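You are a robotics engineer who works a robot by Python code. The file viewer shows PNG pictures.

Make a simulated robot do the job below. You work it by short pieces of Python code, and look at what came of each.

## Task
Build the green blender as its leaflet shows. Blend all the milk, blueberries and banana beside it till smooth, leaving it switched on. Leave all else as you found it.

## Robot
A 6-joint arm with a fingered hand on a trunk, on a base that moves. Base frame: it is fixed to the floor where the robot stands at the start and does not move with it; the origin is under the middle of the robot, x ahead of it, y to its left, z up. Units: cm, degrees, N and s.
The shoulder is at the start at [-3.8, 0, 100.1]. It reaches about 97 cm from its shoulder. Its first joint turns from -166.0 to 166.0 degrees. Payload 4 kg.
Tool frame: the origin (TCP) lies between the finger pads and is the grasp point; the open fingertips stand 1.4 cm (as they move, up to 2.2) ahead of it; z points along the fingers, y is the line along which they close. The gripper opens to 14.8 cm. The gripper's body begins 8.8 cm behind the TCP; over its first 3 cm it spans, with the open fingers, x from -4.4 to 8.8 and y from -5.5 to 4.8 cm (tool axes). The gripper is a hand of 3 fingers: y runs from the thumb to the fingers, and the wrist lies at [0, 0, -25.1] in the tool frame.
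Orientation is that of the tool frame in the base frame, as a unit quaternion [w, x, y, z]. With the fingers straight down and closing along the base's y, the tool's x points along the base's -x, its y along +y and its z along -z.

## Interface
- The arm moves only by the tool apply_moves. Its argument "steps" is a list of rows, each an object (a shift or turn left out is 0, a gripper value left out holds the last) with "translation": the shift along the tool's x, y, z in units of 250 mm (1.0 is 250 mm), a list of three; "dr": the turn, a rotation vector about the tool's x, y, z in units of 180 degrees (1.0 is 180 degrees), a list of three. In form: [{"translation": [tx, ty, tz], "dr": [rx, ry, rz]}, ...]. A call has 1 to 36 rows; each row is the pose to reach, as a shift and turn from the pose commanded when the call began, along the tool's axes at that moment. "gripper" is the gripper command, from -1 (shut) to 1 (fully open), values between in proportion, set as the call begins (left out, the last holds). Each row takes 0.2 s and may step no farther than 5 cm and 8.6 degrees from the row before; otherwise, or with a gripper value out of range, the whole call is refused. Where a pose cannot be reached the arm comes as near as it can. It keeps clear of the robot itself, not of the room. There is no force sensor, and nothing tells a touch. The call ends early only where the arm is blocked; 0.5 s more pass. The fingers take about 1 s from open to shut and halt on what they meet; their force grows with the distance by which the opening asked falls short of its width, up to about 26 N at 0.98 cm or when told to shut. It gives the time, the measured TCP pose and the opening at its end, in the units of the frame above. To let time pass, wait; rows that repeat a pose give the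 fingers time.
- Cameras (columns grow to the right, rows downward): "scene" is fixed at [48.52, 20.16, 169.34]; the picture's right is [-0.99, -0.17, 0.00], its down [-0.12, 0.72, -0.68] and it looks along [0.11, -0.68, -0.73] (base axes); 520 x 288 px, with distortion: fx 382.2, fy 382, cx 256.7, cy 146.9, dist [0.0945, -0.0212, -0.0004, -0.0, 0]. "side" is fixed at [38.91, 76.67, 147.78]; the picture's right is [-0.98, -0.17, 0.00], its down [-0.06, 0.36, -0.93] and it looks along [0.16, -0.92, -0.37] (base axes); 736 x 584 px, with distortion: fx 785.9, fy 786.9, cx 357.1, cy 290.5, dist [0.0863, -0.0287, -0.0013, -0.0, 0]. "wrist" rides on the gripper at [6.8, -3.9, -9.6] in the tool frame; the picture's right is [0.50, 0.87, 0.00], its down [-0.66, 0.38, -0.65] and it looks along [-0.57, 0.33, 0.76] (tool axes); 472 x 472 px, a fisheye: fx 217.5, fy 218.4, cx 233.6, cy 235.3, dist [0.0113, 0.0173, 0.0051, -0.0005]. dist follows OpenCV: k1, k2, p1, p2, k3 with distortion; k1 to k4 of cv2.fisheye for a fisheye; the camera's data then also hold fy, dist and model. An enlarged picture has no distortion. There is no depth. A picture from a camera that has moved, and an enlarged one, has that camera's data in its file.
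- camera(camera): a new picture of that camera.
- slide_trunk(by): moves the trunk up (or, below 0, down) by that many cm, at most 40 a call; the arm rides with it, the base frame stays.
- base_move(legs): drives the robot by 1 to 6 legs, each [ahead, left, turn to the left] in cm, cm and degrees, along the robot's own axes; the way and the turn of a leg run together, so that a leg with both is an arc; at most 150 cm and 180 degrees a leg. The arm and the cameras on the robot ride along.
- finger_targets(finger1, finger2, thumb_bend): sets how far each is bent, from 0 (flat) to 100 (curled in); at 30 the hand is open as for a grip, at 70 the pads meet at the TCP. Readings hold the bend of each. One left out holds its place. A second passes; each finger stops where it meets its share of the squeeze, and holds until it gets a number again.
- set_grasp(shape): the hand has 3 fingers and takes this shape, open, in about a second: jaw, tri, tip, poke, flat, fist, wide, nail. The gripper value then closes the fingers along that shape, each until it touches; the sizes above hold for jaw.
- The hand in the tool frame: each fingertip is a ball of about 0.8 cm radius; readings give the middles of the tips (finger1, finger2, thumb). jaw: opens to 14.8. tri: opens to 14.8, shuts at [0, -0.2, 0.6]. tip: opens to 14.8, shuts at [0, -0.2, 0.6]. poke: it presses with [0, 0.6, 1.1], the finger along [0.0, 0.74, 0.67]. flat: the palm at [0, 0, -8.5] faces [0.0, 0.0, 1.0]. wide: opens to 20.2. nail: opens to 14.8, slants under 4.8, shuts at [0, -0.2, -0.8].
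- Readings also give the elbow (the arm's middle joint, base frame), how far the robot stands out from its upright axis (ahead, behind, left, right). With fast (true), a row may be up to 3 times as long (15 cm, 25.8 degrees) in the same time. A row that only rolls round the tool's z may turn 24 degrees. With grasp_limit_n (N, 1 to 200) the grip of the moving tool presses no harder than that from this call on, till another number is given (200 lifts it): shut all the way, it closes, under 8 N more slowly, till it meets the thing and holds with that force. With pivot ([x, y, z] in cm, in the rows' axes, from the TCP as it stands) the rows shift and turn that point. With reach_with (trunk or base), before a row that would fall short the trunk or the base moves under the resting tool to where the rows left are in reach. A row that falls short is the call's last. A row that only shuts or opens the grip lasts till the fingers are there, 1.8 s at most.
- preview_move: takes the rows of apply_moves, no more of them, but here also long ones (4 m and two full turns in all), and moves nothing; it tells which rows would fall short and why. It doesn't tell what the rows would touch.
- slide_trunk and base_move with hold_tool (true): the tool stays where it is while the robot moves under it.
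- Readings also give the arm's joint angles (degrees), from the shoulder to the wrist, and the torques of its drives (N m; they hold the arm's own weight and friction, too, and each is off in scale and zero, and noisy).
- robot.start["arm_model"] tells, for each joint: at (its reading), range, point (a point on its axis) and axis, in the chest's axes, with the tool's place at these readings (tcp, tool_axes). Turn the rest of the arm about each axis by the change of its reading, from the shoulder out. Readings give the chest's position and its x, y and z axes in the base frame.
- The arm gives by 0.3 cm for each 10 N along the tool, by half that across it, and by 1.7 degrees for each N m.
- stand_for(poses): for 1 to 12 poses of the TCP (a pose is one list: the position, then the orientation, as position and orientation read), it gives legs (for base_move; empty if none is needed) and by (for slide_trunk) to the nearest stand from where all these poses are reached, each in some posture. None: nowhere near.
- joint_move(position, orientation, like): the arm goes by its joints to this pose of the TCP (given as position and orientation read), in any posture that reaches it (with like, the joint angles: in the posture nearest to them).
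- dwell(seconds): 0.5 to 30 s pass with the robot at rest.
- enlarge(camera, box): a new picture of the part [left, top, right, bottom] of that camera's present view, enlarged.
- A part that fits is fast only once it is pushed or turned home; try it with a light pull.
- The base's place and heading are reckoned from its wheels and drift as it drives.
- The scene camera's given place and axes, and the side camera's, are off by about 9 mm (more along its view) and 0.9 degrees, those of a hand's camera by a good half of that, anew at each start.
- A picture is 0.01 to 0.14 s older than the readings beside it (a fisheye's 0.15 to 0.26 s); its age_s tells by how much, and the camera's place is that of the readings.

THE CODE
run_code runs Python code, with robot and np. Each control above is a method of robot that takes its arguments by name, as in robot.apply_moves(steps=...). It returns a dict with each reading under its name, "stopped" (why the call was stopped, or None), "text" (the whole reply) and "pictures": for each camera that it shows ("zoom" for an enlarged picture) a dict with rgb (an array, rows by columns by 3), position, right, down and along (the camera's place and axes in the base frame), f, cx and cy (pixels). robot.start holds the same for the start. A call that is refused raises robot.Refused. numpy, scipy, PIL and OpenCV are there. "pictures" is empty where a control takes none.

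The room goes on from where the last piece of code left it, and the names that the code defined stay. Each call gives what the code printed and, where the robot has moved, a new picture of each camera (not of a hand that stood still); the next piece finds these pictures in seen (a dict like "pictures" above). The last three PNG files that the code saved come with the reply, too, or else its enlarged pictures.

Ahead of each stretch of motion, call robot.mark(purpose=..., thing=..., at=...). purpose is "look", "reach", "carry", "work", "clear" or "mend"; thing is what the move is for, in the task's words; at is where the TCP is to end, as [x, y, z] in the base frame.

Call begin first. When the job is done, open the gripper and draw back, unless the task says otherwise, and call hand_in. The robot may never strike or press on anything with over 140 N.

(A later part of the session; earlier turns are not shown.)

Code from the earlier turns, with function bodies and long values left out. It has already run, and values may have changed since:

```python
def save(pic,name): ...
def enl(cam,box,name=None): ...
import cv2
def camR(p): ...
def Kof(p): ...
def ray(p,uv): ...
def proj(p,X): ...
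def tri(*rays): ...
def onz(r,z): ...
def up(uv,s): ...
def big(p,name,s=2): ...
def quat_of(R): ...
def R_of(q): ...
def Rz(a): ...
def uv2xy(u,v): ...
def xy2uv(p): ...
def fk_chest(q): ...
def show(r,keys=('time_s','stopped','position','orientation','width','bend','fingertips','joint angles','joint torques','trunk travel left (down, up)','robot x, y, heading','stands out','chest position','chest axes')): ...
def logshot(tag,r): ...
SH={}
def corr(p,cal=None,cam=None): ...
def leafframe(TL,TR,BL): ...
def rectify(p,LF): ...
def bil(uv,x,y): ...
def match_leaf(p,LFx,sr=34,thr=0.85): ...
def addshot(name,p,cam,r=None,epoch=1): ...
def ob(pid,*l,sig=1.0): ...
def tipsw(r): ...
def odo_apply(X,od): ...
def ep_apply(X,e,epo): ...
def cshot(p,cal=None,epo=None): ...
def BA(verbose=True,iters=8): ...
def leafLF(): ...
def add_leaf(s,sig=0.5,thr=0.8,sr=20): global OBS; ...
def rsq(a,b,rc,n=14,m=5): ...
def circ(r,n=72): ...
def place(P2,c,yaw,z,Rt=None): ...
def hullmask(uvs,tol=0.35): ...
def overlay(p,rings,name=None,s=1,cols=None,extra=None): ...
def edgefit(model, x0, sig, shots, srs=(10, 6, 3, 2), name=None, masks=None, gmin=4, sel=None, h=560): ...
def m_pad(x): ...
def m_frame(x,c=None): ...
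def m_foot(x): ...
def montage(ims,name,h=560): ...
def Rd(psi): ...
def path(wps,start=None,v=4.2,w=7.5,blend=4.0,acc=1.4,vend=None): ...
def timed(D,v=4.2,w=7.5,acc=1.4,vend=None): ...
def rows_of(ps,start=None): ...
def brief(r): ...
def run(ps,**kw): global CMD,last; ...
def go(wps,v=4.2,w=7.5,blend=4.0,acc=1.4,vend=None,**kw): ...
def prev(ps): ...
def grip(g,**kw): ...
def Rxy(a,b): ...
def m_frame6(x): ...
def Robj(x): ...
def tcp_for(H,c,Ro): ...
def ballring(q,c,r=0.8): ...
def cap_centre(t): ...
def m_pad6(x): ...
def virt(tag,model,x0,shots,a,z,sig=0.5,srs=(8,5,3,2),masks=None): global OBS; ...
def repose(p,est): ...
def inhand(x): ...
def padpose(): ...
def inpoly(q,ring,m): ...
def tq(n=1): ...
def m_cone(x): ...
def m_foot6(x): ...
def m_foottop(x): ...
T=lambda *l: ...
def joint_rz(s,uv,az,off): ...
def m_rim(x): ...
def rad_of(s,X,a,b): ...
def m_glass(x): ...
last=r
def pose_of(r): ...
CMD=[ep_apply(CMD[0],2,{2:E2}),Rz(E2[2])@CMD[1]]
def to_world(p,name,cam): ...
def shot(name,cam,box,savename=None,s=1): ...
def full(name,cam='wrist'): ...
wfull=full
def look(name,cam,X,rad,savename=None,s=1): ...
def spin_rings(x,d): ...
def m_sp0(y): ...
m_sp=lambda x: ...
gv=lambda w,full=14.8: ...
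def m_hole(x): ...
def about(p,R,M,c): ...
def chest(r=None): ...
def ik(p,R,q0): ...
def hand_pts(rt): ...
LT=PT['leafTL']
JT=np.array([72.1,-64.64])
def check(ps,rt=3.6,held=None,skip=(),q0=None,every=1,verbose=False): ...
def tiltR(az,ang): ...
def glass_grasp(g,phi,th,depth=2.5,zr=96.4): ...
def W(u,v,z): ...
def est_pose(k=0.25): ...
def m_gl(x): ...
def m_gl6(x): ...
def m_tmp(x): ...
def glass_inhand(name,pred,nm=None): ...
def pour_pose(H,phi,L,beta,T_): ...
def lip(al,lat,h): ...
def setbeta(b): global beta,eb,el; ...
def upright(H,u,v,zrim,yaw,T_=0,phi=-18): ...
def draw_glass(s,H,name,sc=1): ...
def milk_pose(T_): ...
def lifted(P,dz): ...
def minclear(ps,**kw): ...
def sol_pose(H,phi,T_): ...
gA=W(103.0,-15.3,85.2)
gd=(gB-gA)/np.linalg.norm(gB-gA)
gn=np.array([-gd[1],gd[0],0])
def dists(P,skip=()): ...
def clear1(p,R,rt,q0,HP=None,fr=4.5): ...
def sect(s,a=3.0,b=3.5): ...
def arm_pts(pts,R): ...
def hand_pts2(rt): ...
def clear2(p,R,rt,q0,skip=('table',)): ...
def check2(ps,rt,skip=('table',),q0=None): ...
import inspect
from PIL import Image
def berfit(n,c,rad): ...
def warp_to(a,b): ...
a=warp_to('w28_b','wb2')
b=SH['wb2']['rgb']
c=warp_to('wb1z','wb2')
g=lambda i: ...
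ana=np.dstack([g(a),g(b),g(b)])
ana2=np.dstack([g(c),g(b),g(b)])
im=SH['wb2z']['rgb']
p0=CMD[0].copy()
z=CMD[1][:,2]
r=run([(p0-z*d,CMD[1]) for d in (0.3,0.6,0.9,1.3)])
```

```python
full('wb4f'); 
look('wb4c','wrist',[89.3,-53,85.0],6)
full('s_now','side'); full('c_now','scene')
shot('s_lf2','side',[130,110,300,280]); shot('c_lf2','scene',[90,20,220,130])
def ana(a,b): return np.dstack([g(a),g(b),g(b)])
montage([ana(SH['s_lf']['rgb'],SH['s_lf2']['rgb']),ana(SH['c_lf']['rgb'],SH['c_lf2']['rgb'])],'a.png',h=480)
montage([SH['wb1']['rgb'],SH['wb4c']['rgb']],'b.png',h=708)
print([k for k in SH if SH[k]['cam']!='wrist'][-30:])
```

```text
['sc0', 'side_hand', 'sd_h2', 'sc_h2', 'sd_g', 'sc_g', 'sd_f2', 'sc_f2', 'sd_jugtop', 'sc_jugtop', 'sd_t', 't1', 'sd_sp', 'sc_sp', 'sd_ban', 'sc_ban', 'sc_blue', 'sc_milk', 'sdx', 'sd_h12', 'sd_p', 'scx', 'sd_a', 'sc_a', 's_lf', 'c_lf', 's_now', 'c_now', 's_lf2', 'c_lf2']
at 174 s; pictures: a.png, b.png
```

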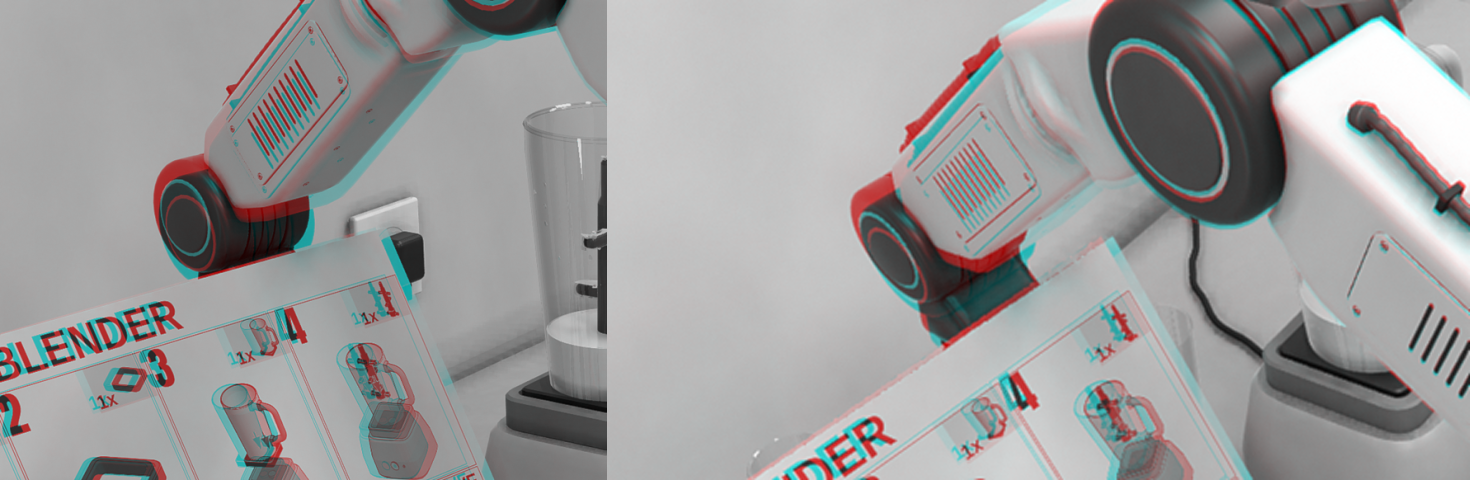

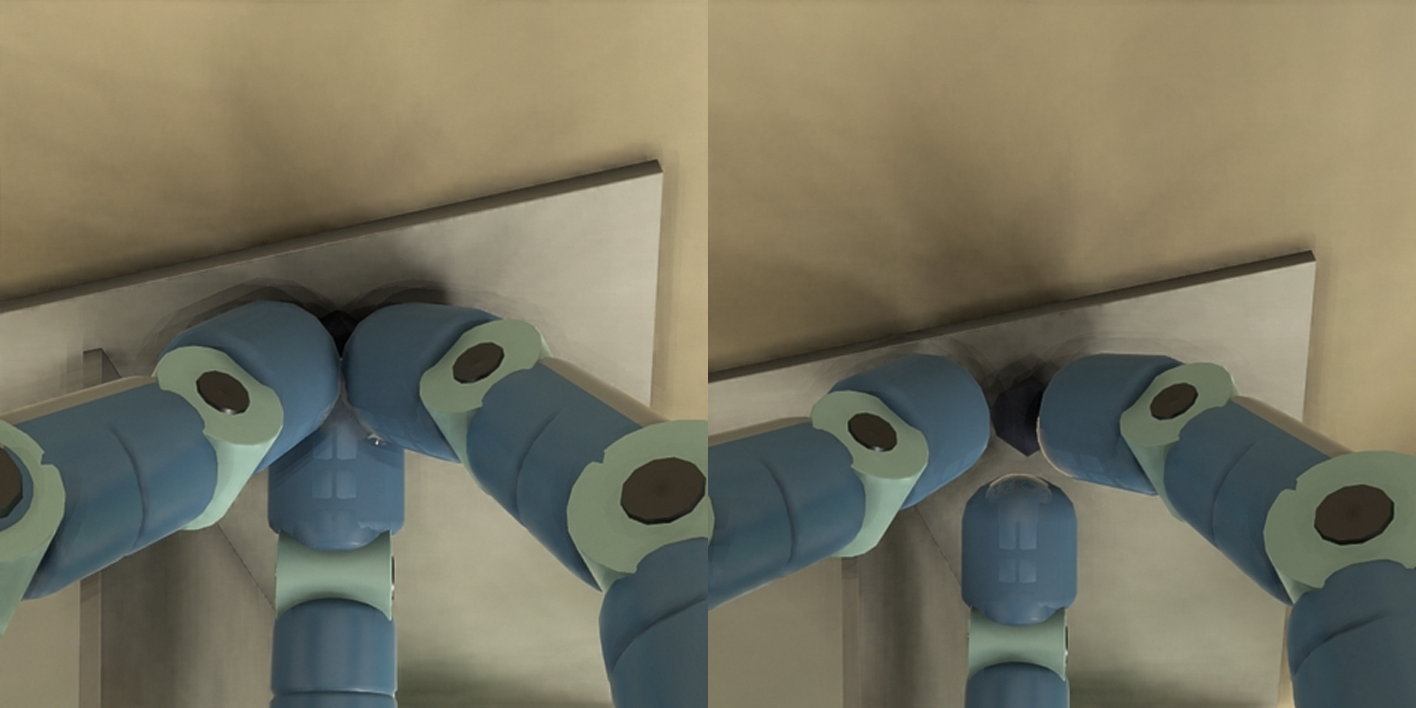

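```python
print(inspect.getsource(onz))
for zp in (84.65,85.03):
    print('plate z',zp)
    for n,uv in (('w26_b',(431,393)),('w27',(288.5,148)),('wb1',(441,114)),('wb4c',(404.7,174))): print(' corner',n,onz(cshot(SH[n]),uv,zp))
    for n,uv in (('w26_b',(301.5,308)),('w27_b',(235,230.5)),('w28_b',(224.5,225.5)),('wb2',(218,248)),('wb3',(335*472/600,345*472/600)),('wb4',(327*472/600,310*472/600)),('wb4c',(214.7,276.7))): print(' berry',n,onz(cshot(SH[n]),uv,zp+0.72))
montage([np.clip(SH['wb3']['rgb']*2.2,0,255).astype('uint8'),np.clip(SH['wb4']['rgb']*2.2,0,255).astype('uint8')],'a.png',h=760)
```

```text
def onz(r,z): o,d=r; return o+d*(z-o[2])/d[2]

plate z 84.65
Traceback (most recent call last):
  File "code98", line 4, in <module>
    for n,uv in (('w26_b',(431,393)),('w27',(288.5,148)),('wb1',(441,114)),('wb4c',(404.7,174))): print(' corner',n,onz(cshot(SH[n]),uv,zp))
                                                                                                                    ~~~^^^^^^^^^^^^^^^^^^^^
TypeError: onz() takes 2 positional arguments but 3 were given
at 174 s; pictures: none, as the robot has not moved
```

```python
oz=lambda n,uv,z: onz(ray(cshot(SH[n]),uv),z)
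for zp in (84.65,85.03):
    print('plate z',zp)
    for n,uv in (('w26_b',(431,393)),('w27',(288.5,148)),('wb1',(441,114)),('wb4c',(404.7,174))): print(' corner',n,oz(n,uv,zp))
    for n,uv in (('w26_b',(301.5,308)),('w27_b',(235,230.5)),('w28_b',(224.5,225.5)),('wb2',(218,248)),('wb3',(335*472/600,345*472/600)),('wb4',(327*472/600,310*472/600)),('wb4c',(214.7,276.7))): print(' berry',n,oz(n,uv,zp+0.72))
montage([np.clip(SH['wb3']['rgb']*2.2,0,255).astype('uint8'),np.clip(SH['wb4']['rgb']*2.2,0,255).astype('uint8')],'a.png',h=760)
```

```text
plate z 84.65
 corner w26_b [ 88.74 -57.18  84.65]
 corner w27 [ 88.78 -57.32  84.65]
 corner wb1 [ 88.96 -57.07  84.65]
 corner wb4c [ 87.97 -57.54  84.65]
 berry w26_b [ 89.58 -52.05  85.37]
 berry w27_b [ 89.6  -52.15  85.37]
 berry w28_b [ 89.98 -52.18  85.37]
 berry wb2 [ 89.67 -51.72  85.37]
 berry wb3 [ 88.9  -51.98  85.37]
 berry wb4 [ 88.92 -51.93  85.37]
 berry wb4c [ 88.92 -51.94  85.37]
plate z 85.03
 corner w26_b [ 88.87 -57.24  85.03]
 corner w27 [ 89.02 -57.35  85.03]
 corner wb1 [ 89.27 -57.1   85.03]
 corner wb4c [ 88.29 -57.57  85.03]
 berry w26_b [ 89.69 -52.22  85.75]
 berry w27_b [ 89.83 -52.33  85.75]
 berry w28_b [ 90.28 -52.43  85.75]
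 berry wb2 [ 89.97 -51.98  85.75]
 berry wb3 [ 89.24 -52.23  85.75]
 berry wb4 [ 89.23 -52.17  85.75]
 berry wb4c [ 89.23 -52.18  85.75]
at 174 s; pictures: a.png
```

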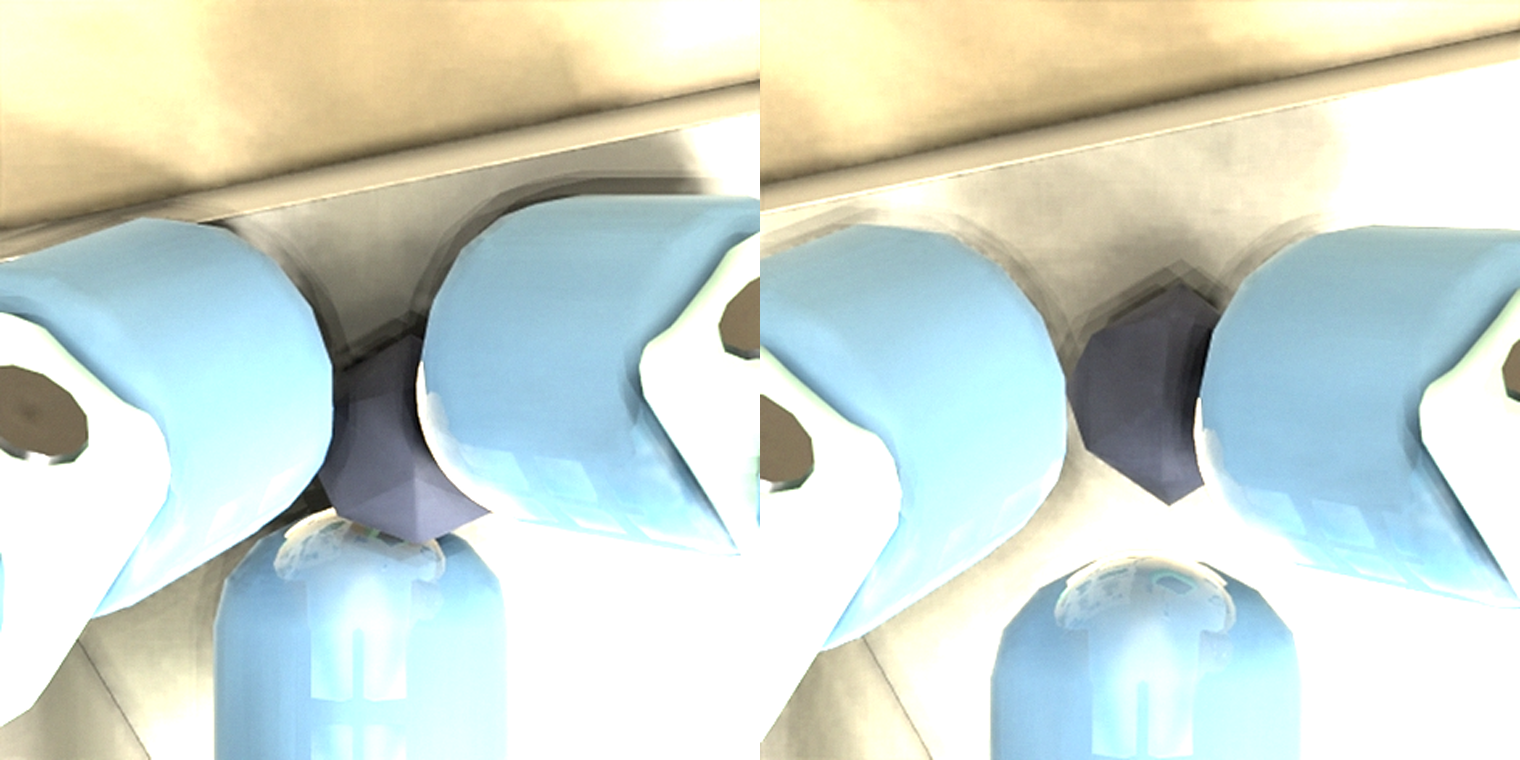

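```python
print(gA,gd,gn)
Image.fromarray(SH['s_now']['rgb'][150:480,0:400]).resize((1200,990),Image.BICUBIC).save('a.png')
print([k for k in SH if SH[k]['cam']=='side'])
```

```text
[ 91.73 -49.29  85.2 ] [-0.9   0.44  0.  ] [-0.44 -0.9   0.  ]
['sd_leaf', 'side_base', 'side_frame', 'side_jugfoot', 'side_hand1', 'sd_far', 'sd0', 'side_hand', 'sd_h2', 'sd_g', 'sd_f2', 'sd_jugtop', 'sd_t', 't1', 'sd_sp', 'sd_ban', 'sdx', 'sd_h12', 'sd_p', 'sd_a', 's_lf', 's_now', 's_lf2']
at 174 s; pictures: a.png
```

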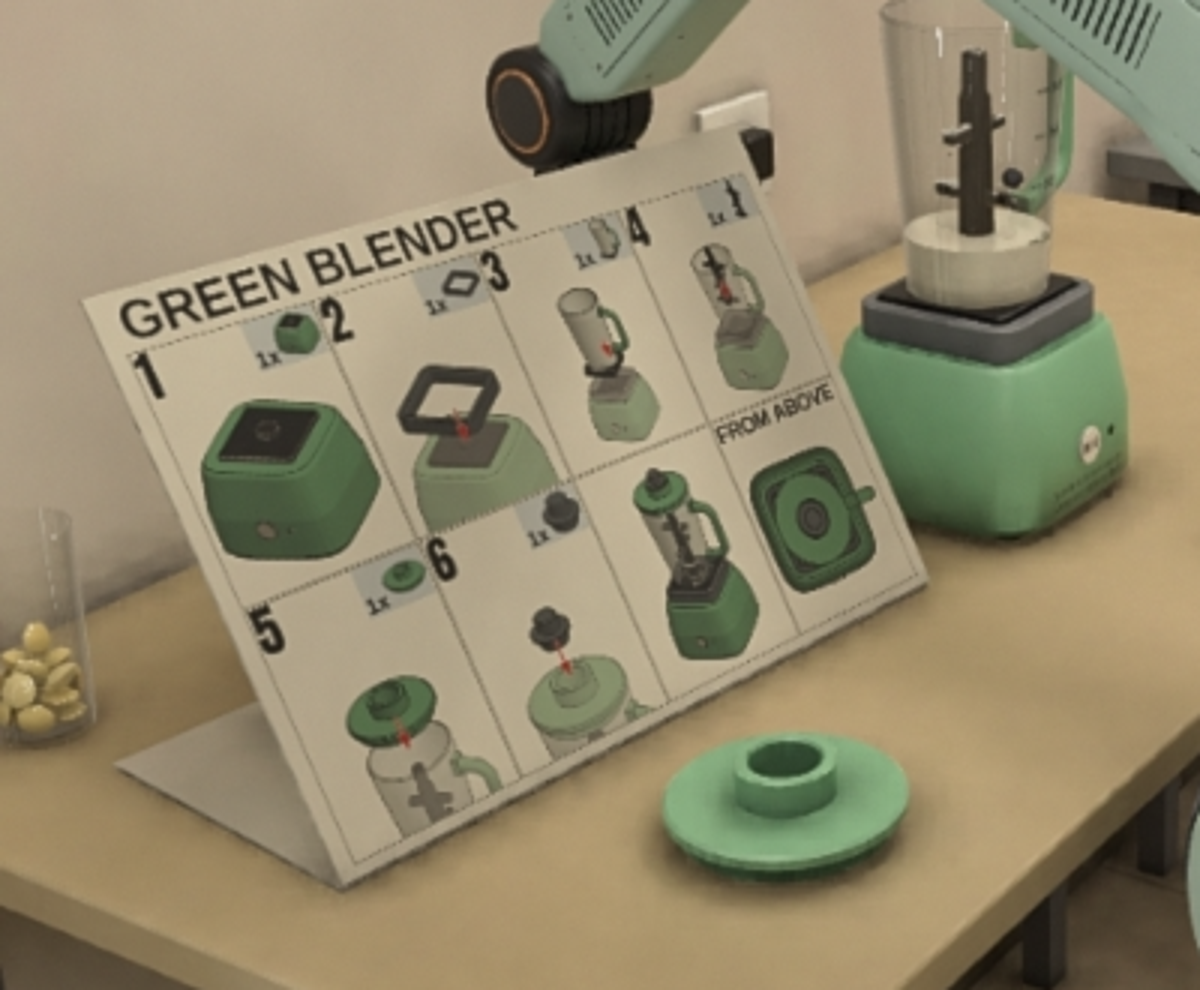

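```python
LT=LT+np.array([-0.8,-0.42,0]); gA=gA+np.array([-0.8,-0.35,0])
B1=np.array([89.0,-52.0,85.6])
for tilt in (11,13,14):
    Rn=tiltR(-25,tilt)@Rd(-250)
    pn=B1+np.array([0,0,0.45])+Rn[:,2]*0.8
    print(tilt,pn,{k:round(float(v),1) for k,v in clear2(pn,Rn,2.0,np.array(last['joint angles']),())[2].items() if v<4})
for psi in (-250,-240,-232):
  for dp in ([0.5,-.3,3],[2,-1,3],[2,-1,5]):
    Ru=tiltR(-25,13)@Rd(psi); pu=CMD[0]+dp
    print(psi,dp,{k:round(float(v),1) for k,v in clear2(pu,Ru,8.2,np.array(last['joint angles']),())[2].items() if v<4})
```

```text
11 [ 88.86 -51.94  85.26] {'h_table': -1.5, 'h_gusset': -0.0, 'a_leaf': 0.1}
13 [ 88.84 -51.92  85.27] {'h_table': -1.6, 'h_gusset': -0.1, 'a_leaf': 0.3}
14 [ 88.82 -51.92  85.27] {'h_table': -1.6, 'h_gusset': -0.1, 'a_leaf': 0.5}
-250 [0.5, -0.3, 3] {'h_leaf': 3.9, 'h_table': 3.1, 'h_blue': 0.6, 'h_gusset': -0.5}
-250 [2, -1, 3] {'h_table': 3.1, 'h_blue': 0.5, 'h_milk': 3.0, 'h_gusset': -0.5}
-250 [2, -1, 5] {'h_blue': 0.5, 'h_milk': 3.0, 'h_gusset': -0.5}
-240 [0.5, -0.3, 3] {'h_leaf': 3.7, 'h_table': 3.4, 'h_blue': 1.0, 'h_gusset': 0.9}
-240 [2, -1, 3] {'h_table': 3.4, 'h_blue': 1.3, 'h_milk': 3.4, 'h_gusset': 0.9}
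-240 [2, -1, 5] {'h_blue': 1.3, 'h_milk': 3.4, 'h_gusset': 0.9}
-232 [0.5, -0.3, 3] {'h_leaf': 3.7, 'h_table': 3.4, 'h_blue': 1.6, 'h_gusset': 1.9}
-232 [2, -1, 3] {'h_table': 3.4, 'h_blue': 2.1, 'h_gusset': 2.0}
-232 [2, -1, 5] {'h_blue': 2.1, 'h_gusset': 2.0}
at 174 s; pictures: none, as the robot has not moved
```

```python
robot.mark(purpose='mend',thing='stray blueberry',at=[91.5,-53.1,91.0])
Ru=tiltR(-25,12)@Rd(-232); pu=CMD[0]+[1.4,-0.75,3]
ps=path([(pu,Ru)]); check2(ps,1.5)
r=run(ps)
r=robot.set_grasp(shape='nail'); last=r; brief(r); print(r['fingertips'],r['bend'])
r=grip(gv(2.5),grasp_limit_n=18); print(r['fingertips'],r['bend'])
wfull('wn1') if False else full('wn1')
look('wn1z','wrist',B1+[0,0,2],7,'a.png')
```

```text
6 {'h_gusset': (0.4, 0), 'a_leaf': (2.6, 0)} [  9.  52.   0.  67.  -0.  61. 113.] [  9.  52.   0.  73.   0.  68. 130.]
t 175.8 stop None pos [ 91.28 -53.03  91.24] err [-0.19  0.08  0.26] aerr [-0.07  0.22 -0.27] w 1.0 bend [67.0, 67.0, 67.0] 
  q [8.8, 51.4, 0.0, 67.9, -0.2, 67.2, 113.1] tq [0.49, -23.98, -0.1, -6.68, 0.05, 0.15, -0.02] chest [37.58, -22.92, 115.42]
t 176.7 stop None pos [ 91.29 -53.03  91.23] err [-0.18  0.08  0.25] aerr [-0.07  0.22 -0.27] w 13.77 bend [33.0, 32.0, 33.0] 
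  q [8.8, 51.4, 0.0, 67.9, -0.2, 67.1, 113.2] tq [0.52, -23.65, 0.09, -6.87, 0.01, 0.2, -0.04] chest [37.59, -22.92, 115.42]
[[6.39, 3.82, 0.83], [-6.74, 3.85, 0.71], [0.0, -7.73, 0.79]] [33.0, 32.0, 33.0]
t 179.6 stop None pos [ 91.29 -53.03  91.23] err [-0.18  0.08  0.25] aerr [-0.07  0.22 -0.27] w 2.6 bend [71.0, 70.0, 56.0] 
  q [8.8, 51.4, 0.0, 67.9, -0.2, 67.1, 113.2] tq [0.47, -23.76, -0.07, -6.98, 0.02, 0.22, -0.06] chest [37.59, -22.92, 115.42]
[[1.46, 0.91, -0.87], [-1.65, 0.89, -0.96], [0.06, -2.07, -0.85]] [71.0, 70.0, 56.0]
at 180 s; pictures: scene, wrist, side, a.png
```

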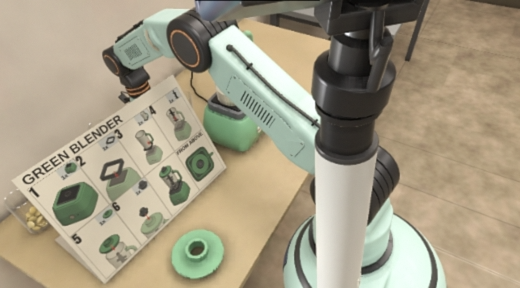

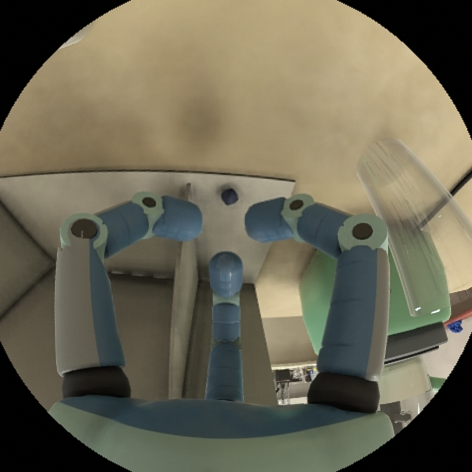

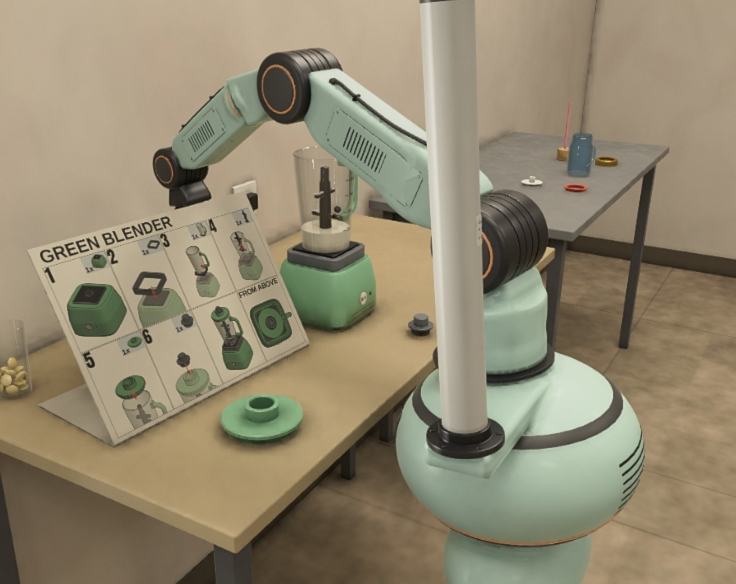

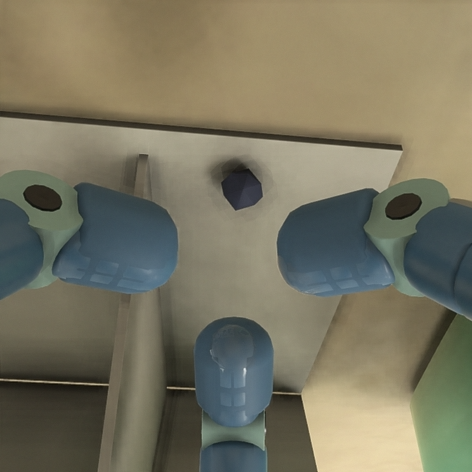

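```python
def hub(n,uv,az,off):
    s=cshot(SH[n]); o,d=ray(s,uv); pe,Re=est_pose(); o=Re.T@(o-pe); d=Re.T@d
    e=np.array([np.cos(np.radians(az)),np.sin(np.radians(az)),0]); nn=np.array([-e[1],e[0],0]); nn*=np.sign(nn@o)
    X=o+d*(off-nn@o)/(nn@d); return round(X@e,2),round(X[2],2)
print('thumb',hub('wn1z',(42,198),270,1.1),hub('wn1',(84,229),270,1.2),'f1',hub('wn1z',(402,205),30,1.1),hub('wn1',(362,234),30,1.2))
for zp in (84.65,85.0):
    print('berry',oz('wn1z',(242.5,188.5),zp+.65),'gus',oz('wn1z',(141,156),zp),oz('wn1z',(167,386),zp),'corner',oz('wn1z',(402,150),zp),oz('wn1z',(0,117),zp))
print(T(('wn1z',(242.5,188.5)),('wb4c',(214.7,276.7))),T(('wn1z',(402,150)),('wb4c',(404.7,174))))
shot('wn1f2','wrist',[195,240,260,305],'a.png')
shot('wn1f1','wrist',[235,180,315,260],'b.png')
```

```text
thumb (np.float64(4.37), np.float64(-1.76)) (np.float64(5.9), np.float64(-4.54)) f1 (np.float64(4.06), np.float64(-1.62)) (np.float64(5.71), np.float64(-4.56))
berry [ 88.95 -52.11  85.3 ] gus [ 91.01 -49.19  84.65] [ 74.53 -41.06  84.65] corner [ 88.1  -57.53  84.65] [ 93.98 -45.81  84.65]
berry [ 89.25 -52.25  85.65] gus [ 91.24 -49.39  85.  ] [ 75.19 -41.46  85.  ] corner [ 88.41 -57.52  85.  ] [ 94.13 -46.1   85.  ]
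(array([ 89.48, -52.36,  85.99]), np.float64(0.04517862807708972)) (array([ 87.8 , -57.53,  84.37]), np.float64(0.0471133649468234))
at 180 s; pictures: a.png, b.png
```

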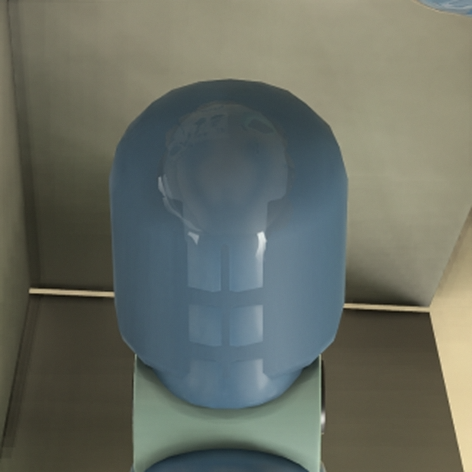

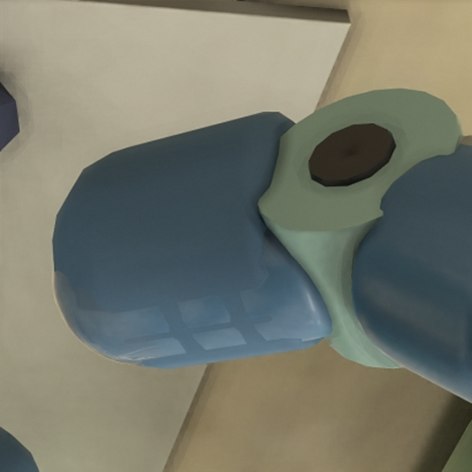

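```python
import time; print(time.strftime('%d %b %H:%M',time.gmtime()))
B1=np.array([89.1,-52.18,85.55])
Rn=tiltR(-25,11)@Rd(-248)
pn=B1-Rn[:,2]*0.7-Rn@np.array([0,-0.15,-0.88]); pn=pn-Rn[:,2]*(86.0-pn[2])/0.98; print(pn)
robot.mark(purpose='mend',thing='stray blueberry',at=pn.round(1).tolist())
ps=path([(pn-Rn[:,2]*2.0,Rn),(pn,Rn)],v=1.6,blend=1.0,vend=0.4); check2(ps,2.6)
r=run(ps)
look('wn2z','wrist',B1,4); shot('s_lf3','side',[150,150,270,245])
montage([SH['wn2z']['rgb'],SH['s_lf3']['rgb']],'a.png',h=640)
```

```text
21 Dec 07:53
[ 89.04 -52.27  86.  ]
Traceback (most recent call last):
  File "code104", line 6, in <module>
    ps=path([(pn-Rn[:,2]*2.0,Rn),(pn,Rn)],v=1.6,blend=1.0,vend=0.4); check2(ps,2.6)
  File "code23", line 20, in path
    return timed(D,v,w,acc,vend)
  File "code23", line 24, in timed
    if vend: vv=np.minimum(vv,np.sqrt(vend[0]**2+2*acc*np.maximum(s[-1]-gm-vend[1],0)))
                                      ~~~~^^^
TypeError: 'float' object is not subscriptable
at 180 s; pictures: none, as the robot has not moved
```

```python
ps=path([(pn-Rn[:,2]*2.0,Rn),(pn,Rn)],v=1.8,blend=1.0,vend=(0.5,1.0)); check2(ps,2.6)
r=run(ps)
look('wn2z','wrist',B1,4); shot('s_lf3','side',[150,150,270,245])
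montage([SH['wn2z']['rgb'],SH['s_lf3']['rgb']],'a.png',h=640)
```

```text
6 {'h_gusset': (0.2, 5), 'h_blue': (3.7, 1), 'a_leaf': (0.6, 5)} [  9.  51.   0.  68.   0.  57. 115.] [  9.  52.   0.  76.   0.  66. 128.]
t 181.3 stop None pos [ 88.74 -52.3   86.18] err [-0.29 -0.03  0.18] aerr [-0.34  0.13 -0.14] w 2.49 bend [69.0, 69.0, 56.0] 
  q [9.2, 51.5, 0.0, 77.2, -0.4, 56.4, 128.7] tq [0.8, -22.87, -0.01, -6.71, 0.01, 0.1, -0.09] chest [37.59, -22.92, 115.42]
at 181 s; pictures: scene, wrist, side, a.png
```

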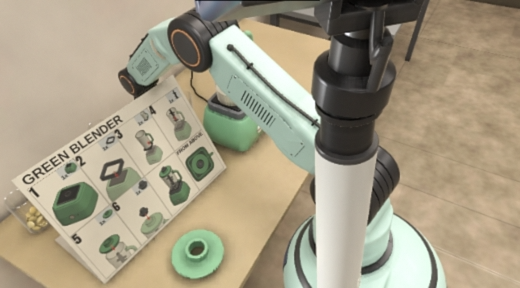

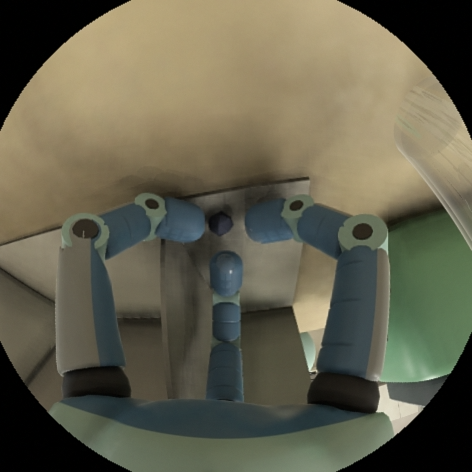

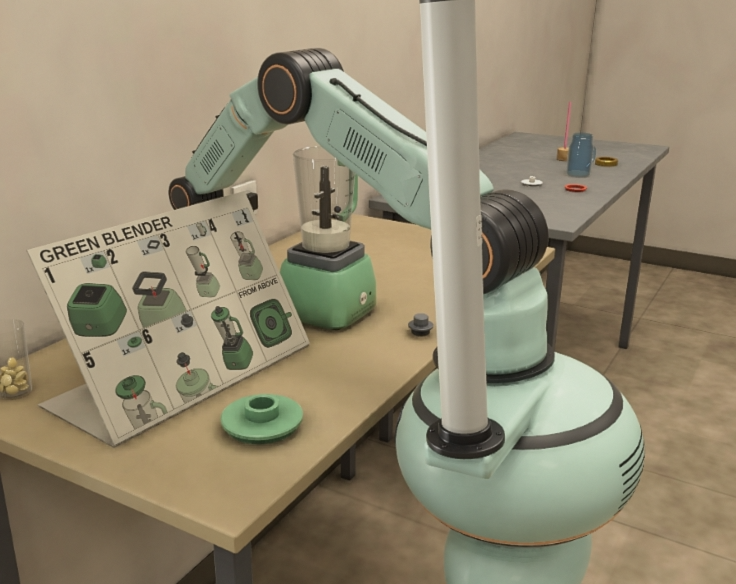

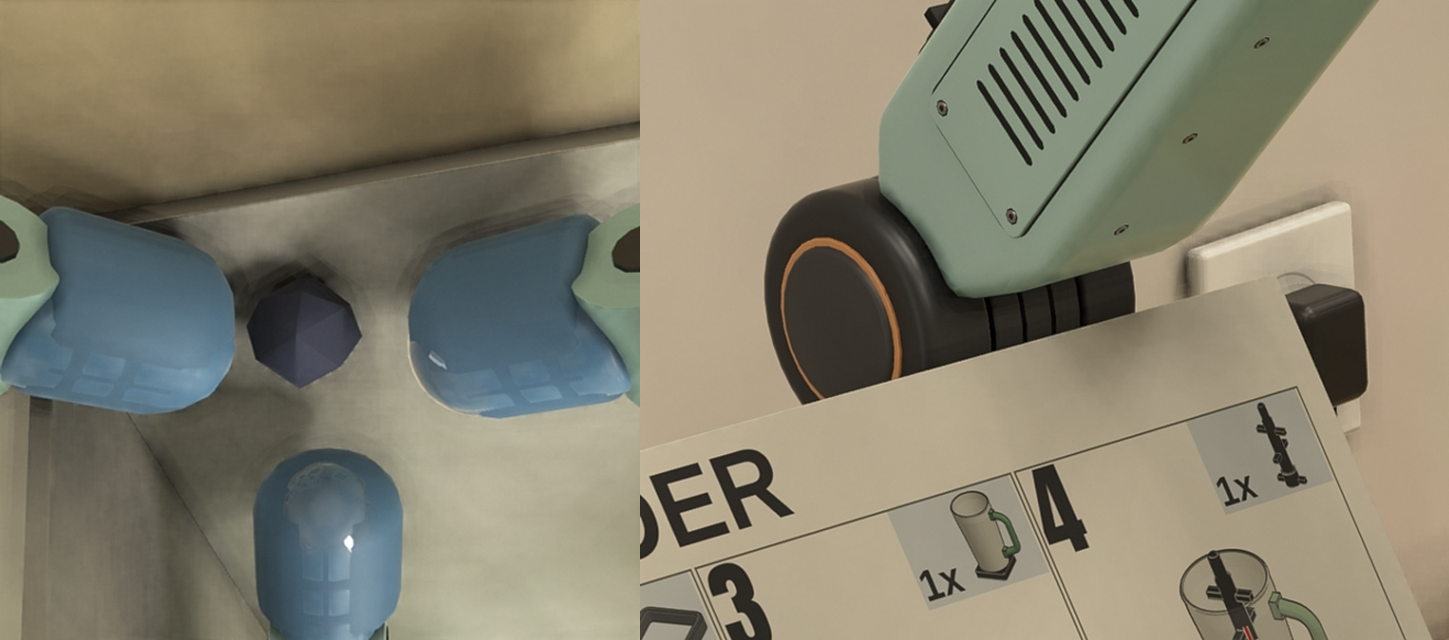

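```python
print(oz('wn2z',(304*472/640,331*472/640),85.3),oz('wn2z',(304*472/640,331*472/640),85.65))
p2=CMD[0]+np.array([0.12,0.15,0])+Rn[:,2]*0.5
r=run([((CMD[0]+p2)/2,Rn),(p2,Rn)]); print(CMD[0],r['fingertips'])
look('wn3z','wrist',B1,4,'a.png')
```

```text
[ 88.89 -51.73  85.3 ] [ 89.2  -51.98  85.65]
t 182.1 stop None pos [ 88.72 -51.97  85.65] err [-0.35  0.11  0.14] aerr [-0.5   0.1  -0.13] w 2.49 bend [69.0, 69.0, 56.0] 
  q [9.0, 51.8, 0.0, 77.3, -0.4, 55.9, 128.9] tq [0.56, -23.05, 0.04, -6.38, 0.04, 0.19, -0.08] chest [37.59, -22.92, 115.42]
[ 89.07 -52.08  85.51] [[1.79, 1.0, -0.82], [-1.87, 0.95, -0.81], [0.0, -2.05, -0.76]]
at 182 s; pictures: scene, wrist, side, a.png
```

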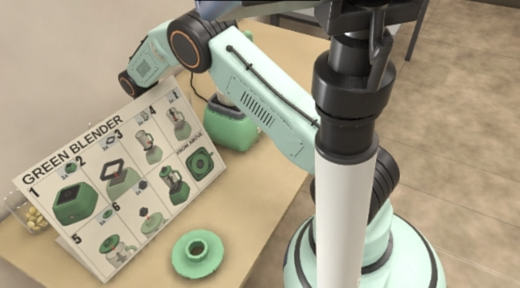

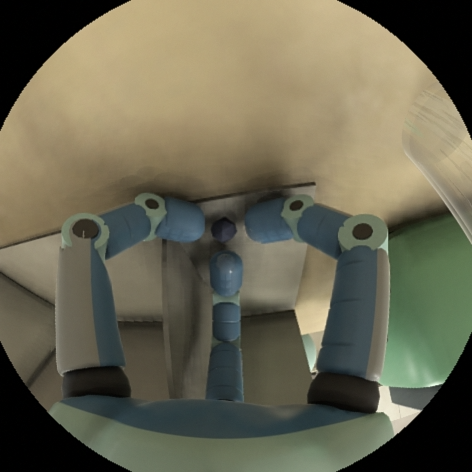

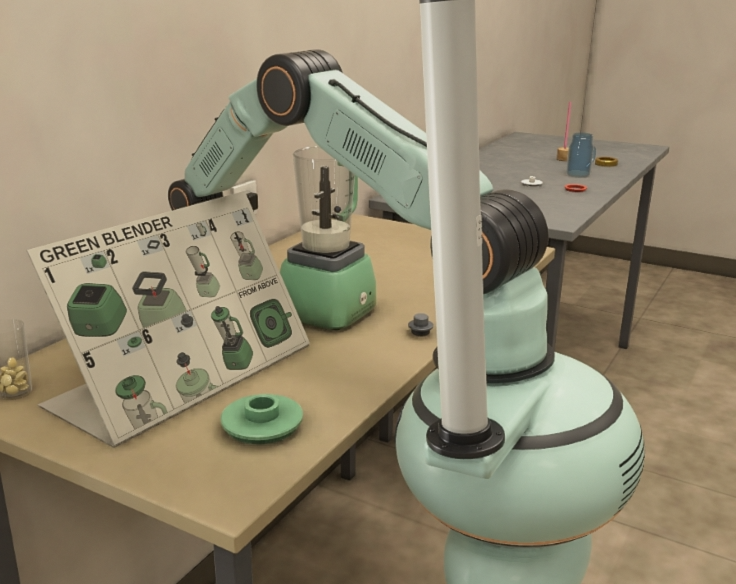

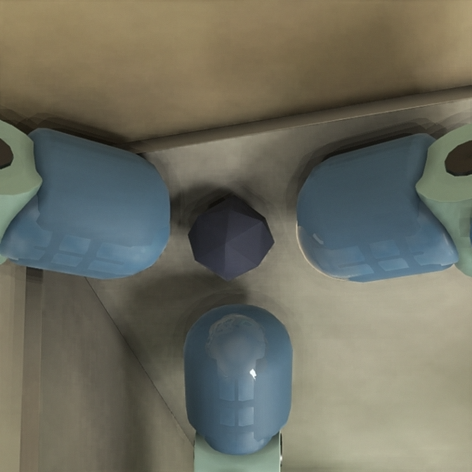

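```python
p2=CMD[0]+Rn[:,2]*0.35
r=run([(p2,Rn)]); print(CMD[0],r['fingertips'])
look('wn4z','wrist',B1,4);  shot('s_lf3','side',[150,150,270,245])
montage([SH['wn4z']['rgb'],SH['s_lf3']['rgb']],'a.png',h=640)
```

```text
t 182.8 stop None pos [ 88.69 -52.16  85.51] err [-0.32 -0.11  0.34] aerr [-0.38  0.03  0.11] w 2.51 bend [69.0, 69.0, 56.0] 
  q [9.1, 51.9, 0.0, 77.6, -0.3, 55.4, 128.7] tq [1.45, -21.46, 0.07, -4.78, -0.17, 0.05, -0.06] chest [37.6, -22.9, 115.43]
[ 89.01 -52.05  85.17] [[1.79, 1.0, -0.82], [-1.87, 0.95, -0.81], [-0.04, -2.05, -0.9]]
at 183 s; pictures: scene, wrist, side, a.png
```

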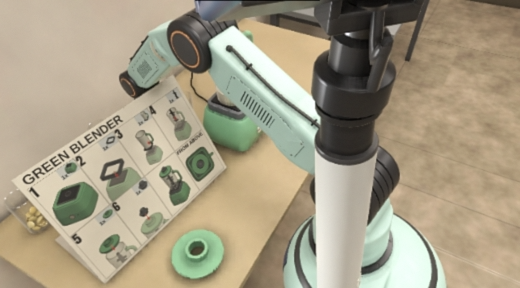

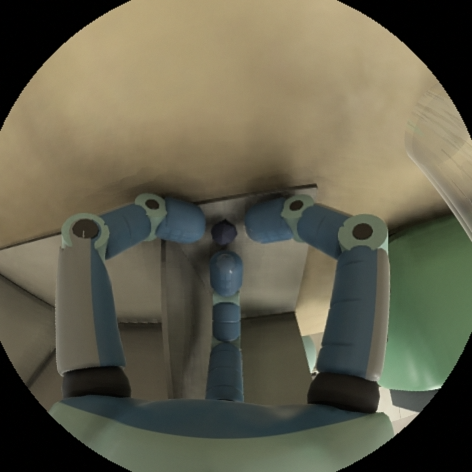

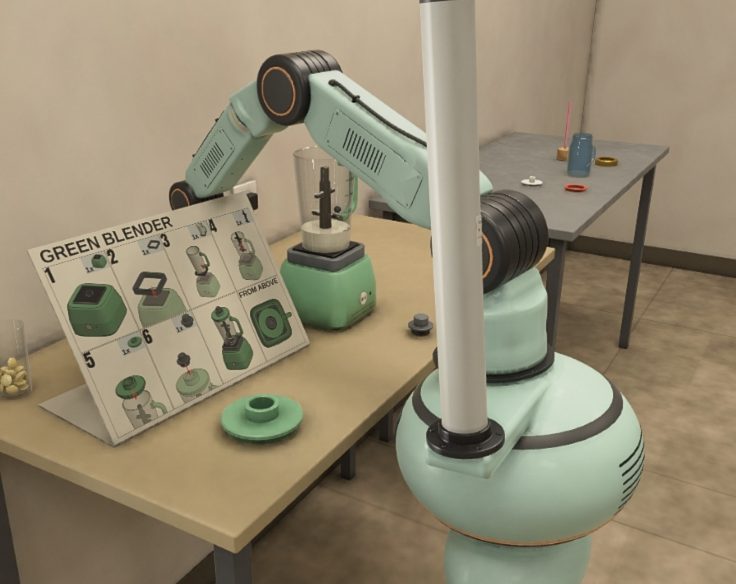

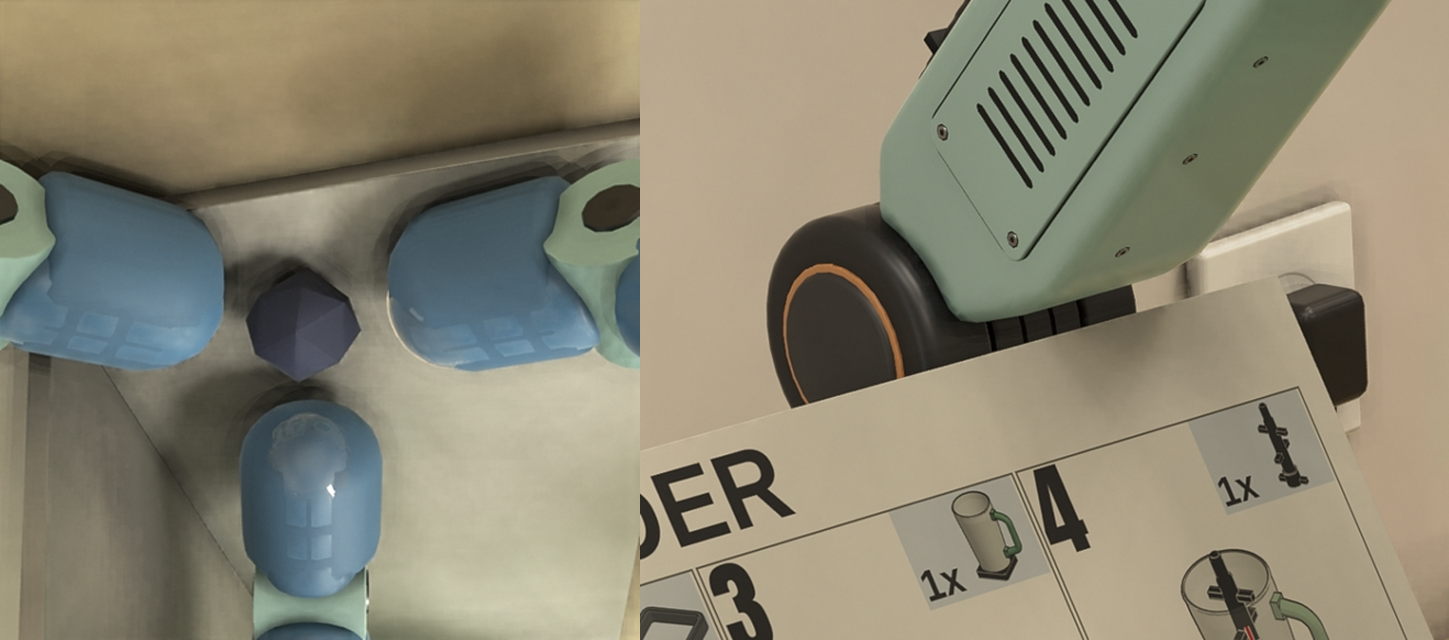

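```python
r=grip(gv(0.9),grasp_limit_n=5); print(r['fingertips'],r['bend'])
look('wn5z','wrist',B1,3)
Image.fromarray(np.clip(SH['wn5z']['rgb']*1.7,0,255).astype('uint8')).resize((800,800),Image.BICUBIC).save('a.png')
```

```text
t 184.3 stop None pos [ 88.61 -52.22  85.55] err [-0.4  -0.17  0.38] aerr [-0.49  0.1  -0.04] w 1.01 bend [73.0, 74.0, 61.0] 
  q [9.1, 52.0, 0.0, 77.6, -0.4, 55.5, 128.8] tq [0.34, -22.71, -0.02, -5.59, 0.11, 0.13, -0.08] chest [37.58, -22.93, 115.42]
[[1.06, 0.57, -0.9], [-0.9, 0.58, -0.94], [-0.04, -1.31, -0.87]] [73.0, 74.0, 61.0]
at 185 s; pictures: scene, wrist, side, a.png
```

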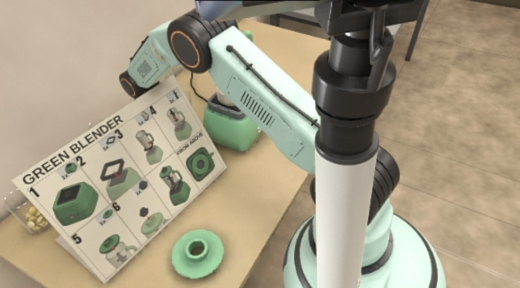

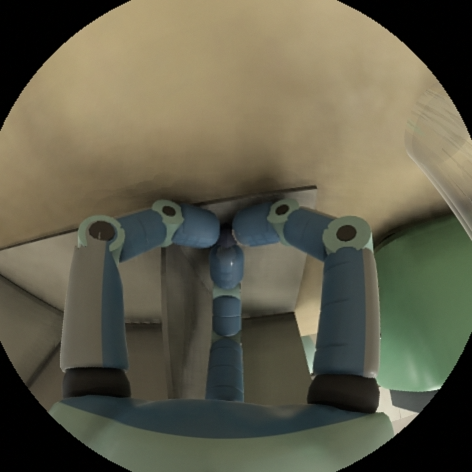

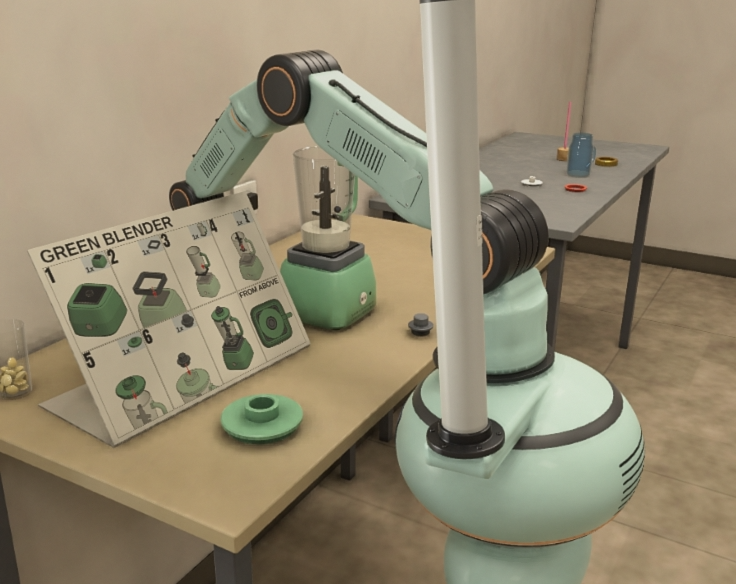

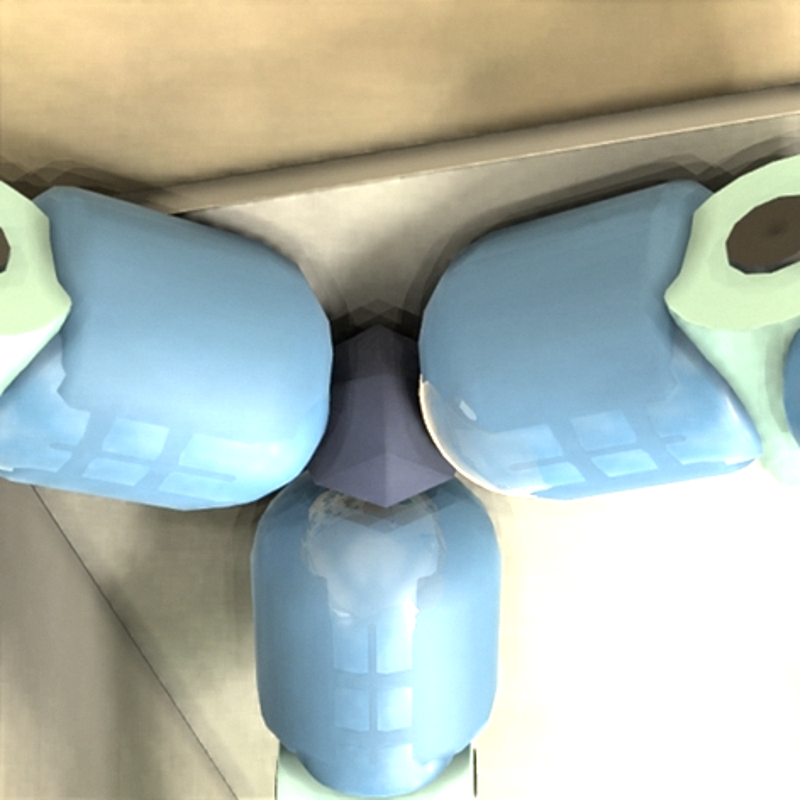

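```python
p0=CMD[0].copy(); z=CMD[1][:,2]
r=run([(p0-z*d,CMD[1]) for d in (0.25,0.6,1.1,1.6)]); print(r['fingertips'])
look('wn6z','wrist',B1-z*1.4,3)
Image.fromarray(np.clip(SH['wn6z']['rgb']*1.7,0,255).astype('uint8')).resize((800,800),Image.BICUBIC).save('a.png')
```

```text
t 189.3 stop None pos [ 89.   -52.18  86.92] err [-0.28 -0.    0.18] aerr [-0.46 -0.06 -0.04] w 0.89 bend [73.0, 72.0, 61.0] 
  q [9.0, 50.9, 0.0, 76.9, -0.4, 57.3, 128.8] tq [0.68, -22.62, -0.08, -6.67, 0.0, 0.25, -0.07] chest [37.58, -22.92, 115.42]
[[1.06, 0.57, -0.9], [-1.06, 0.78, -0.77], [-0.07, -1.25, -0.85]]
at 190 s; pictures: scene, wrist, side, a.png
```

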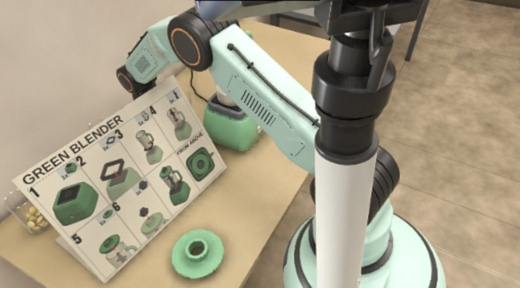

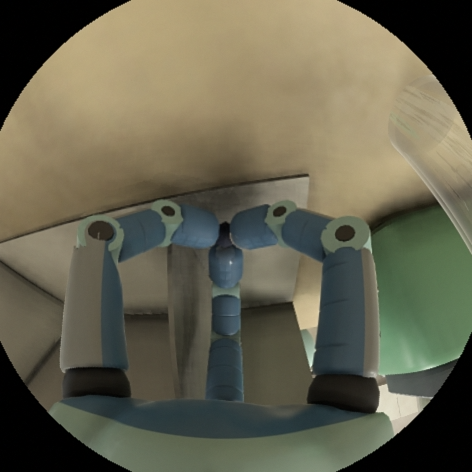

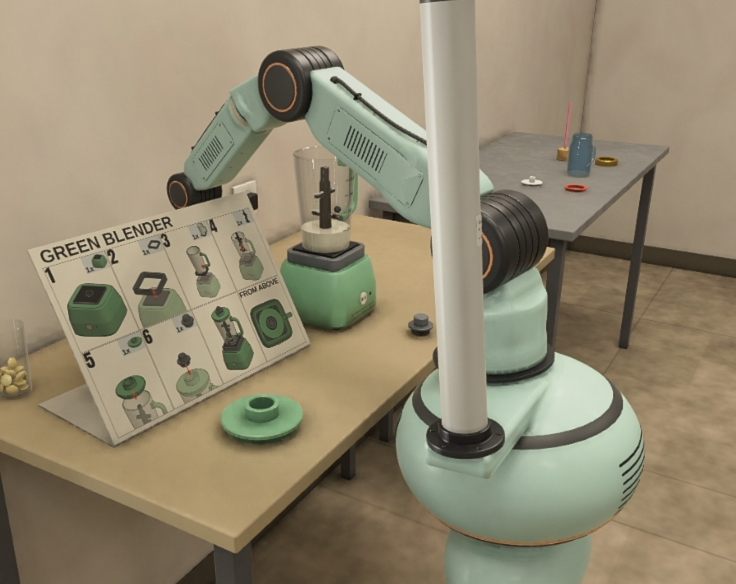

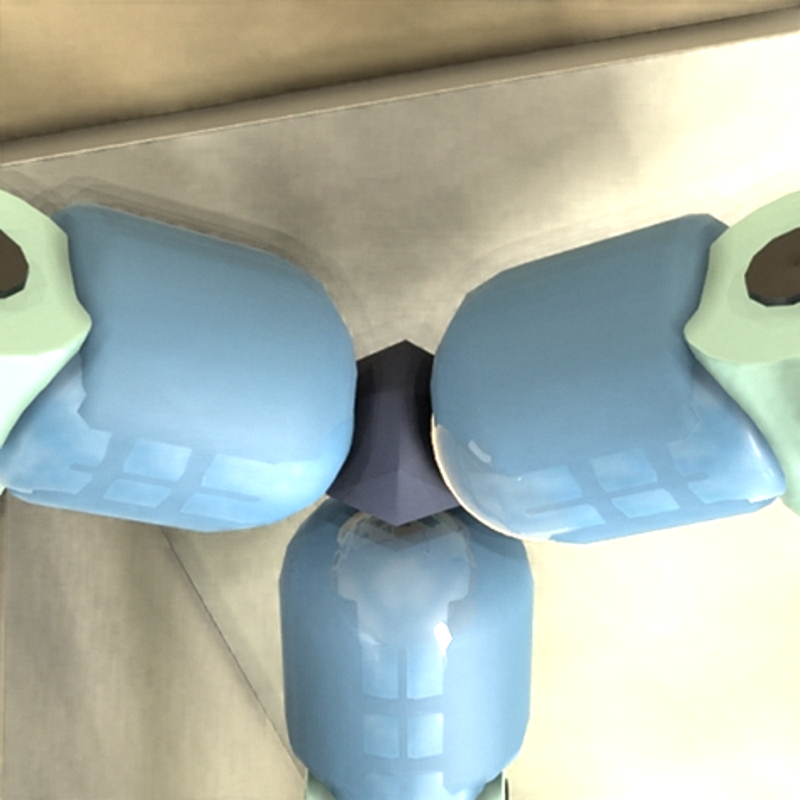

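```python
print(xy2uv(CMD[0][:2]))
Ra=tiltR(-25,9)@Rd(-240); Rb=tiltR(-25,4)@Rd(-232); Rc=Rd(-225)
pj=np.array([*(JT+3.3*np.array([np.cos(np.radians(20)),np.sin(np.radians(20))])),119.5])
wps=[(W(105.5,-20.3,95),Ra),(W(108,-24,103),Rb),(W(106,-31,114),Rc),(W(100,-34.5,121.5),Rc),(pj,Rc)]
psb=path(wps,v=3.2,acc=0.8); check2(psb,3.0); print(prev(psb))
```

```text
[101.69 -18.85]
19 {'h_blue': (2.8, 3), 'h_gusset': (0.6, 0), 'a_leaf': (1.6, 0), 'h_leaf': (2.6, 8), 'h_jug': (0.7, 18), 'h_spindle': (3.4, 18)} [ 9. 18.  0. 52.  0. 59. 84.] [ 30.  51.   0.  79.   3.  88. 128.]
every row is in reach
fingertips at the last pose, as now bent (base frame): [[75.6, -64.5, 120.6], [74.1, -62.9, 120.5], [76.1, -62.4, 120.5]]
None
at 193 s; pictures: scene, wrist, side
```

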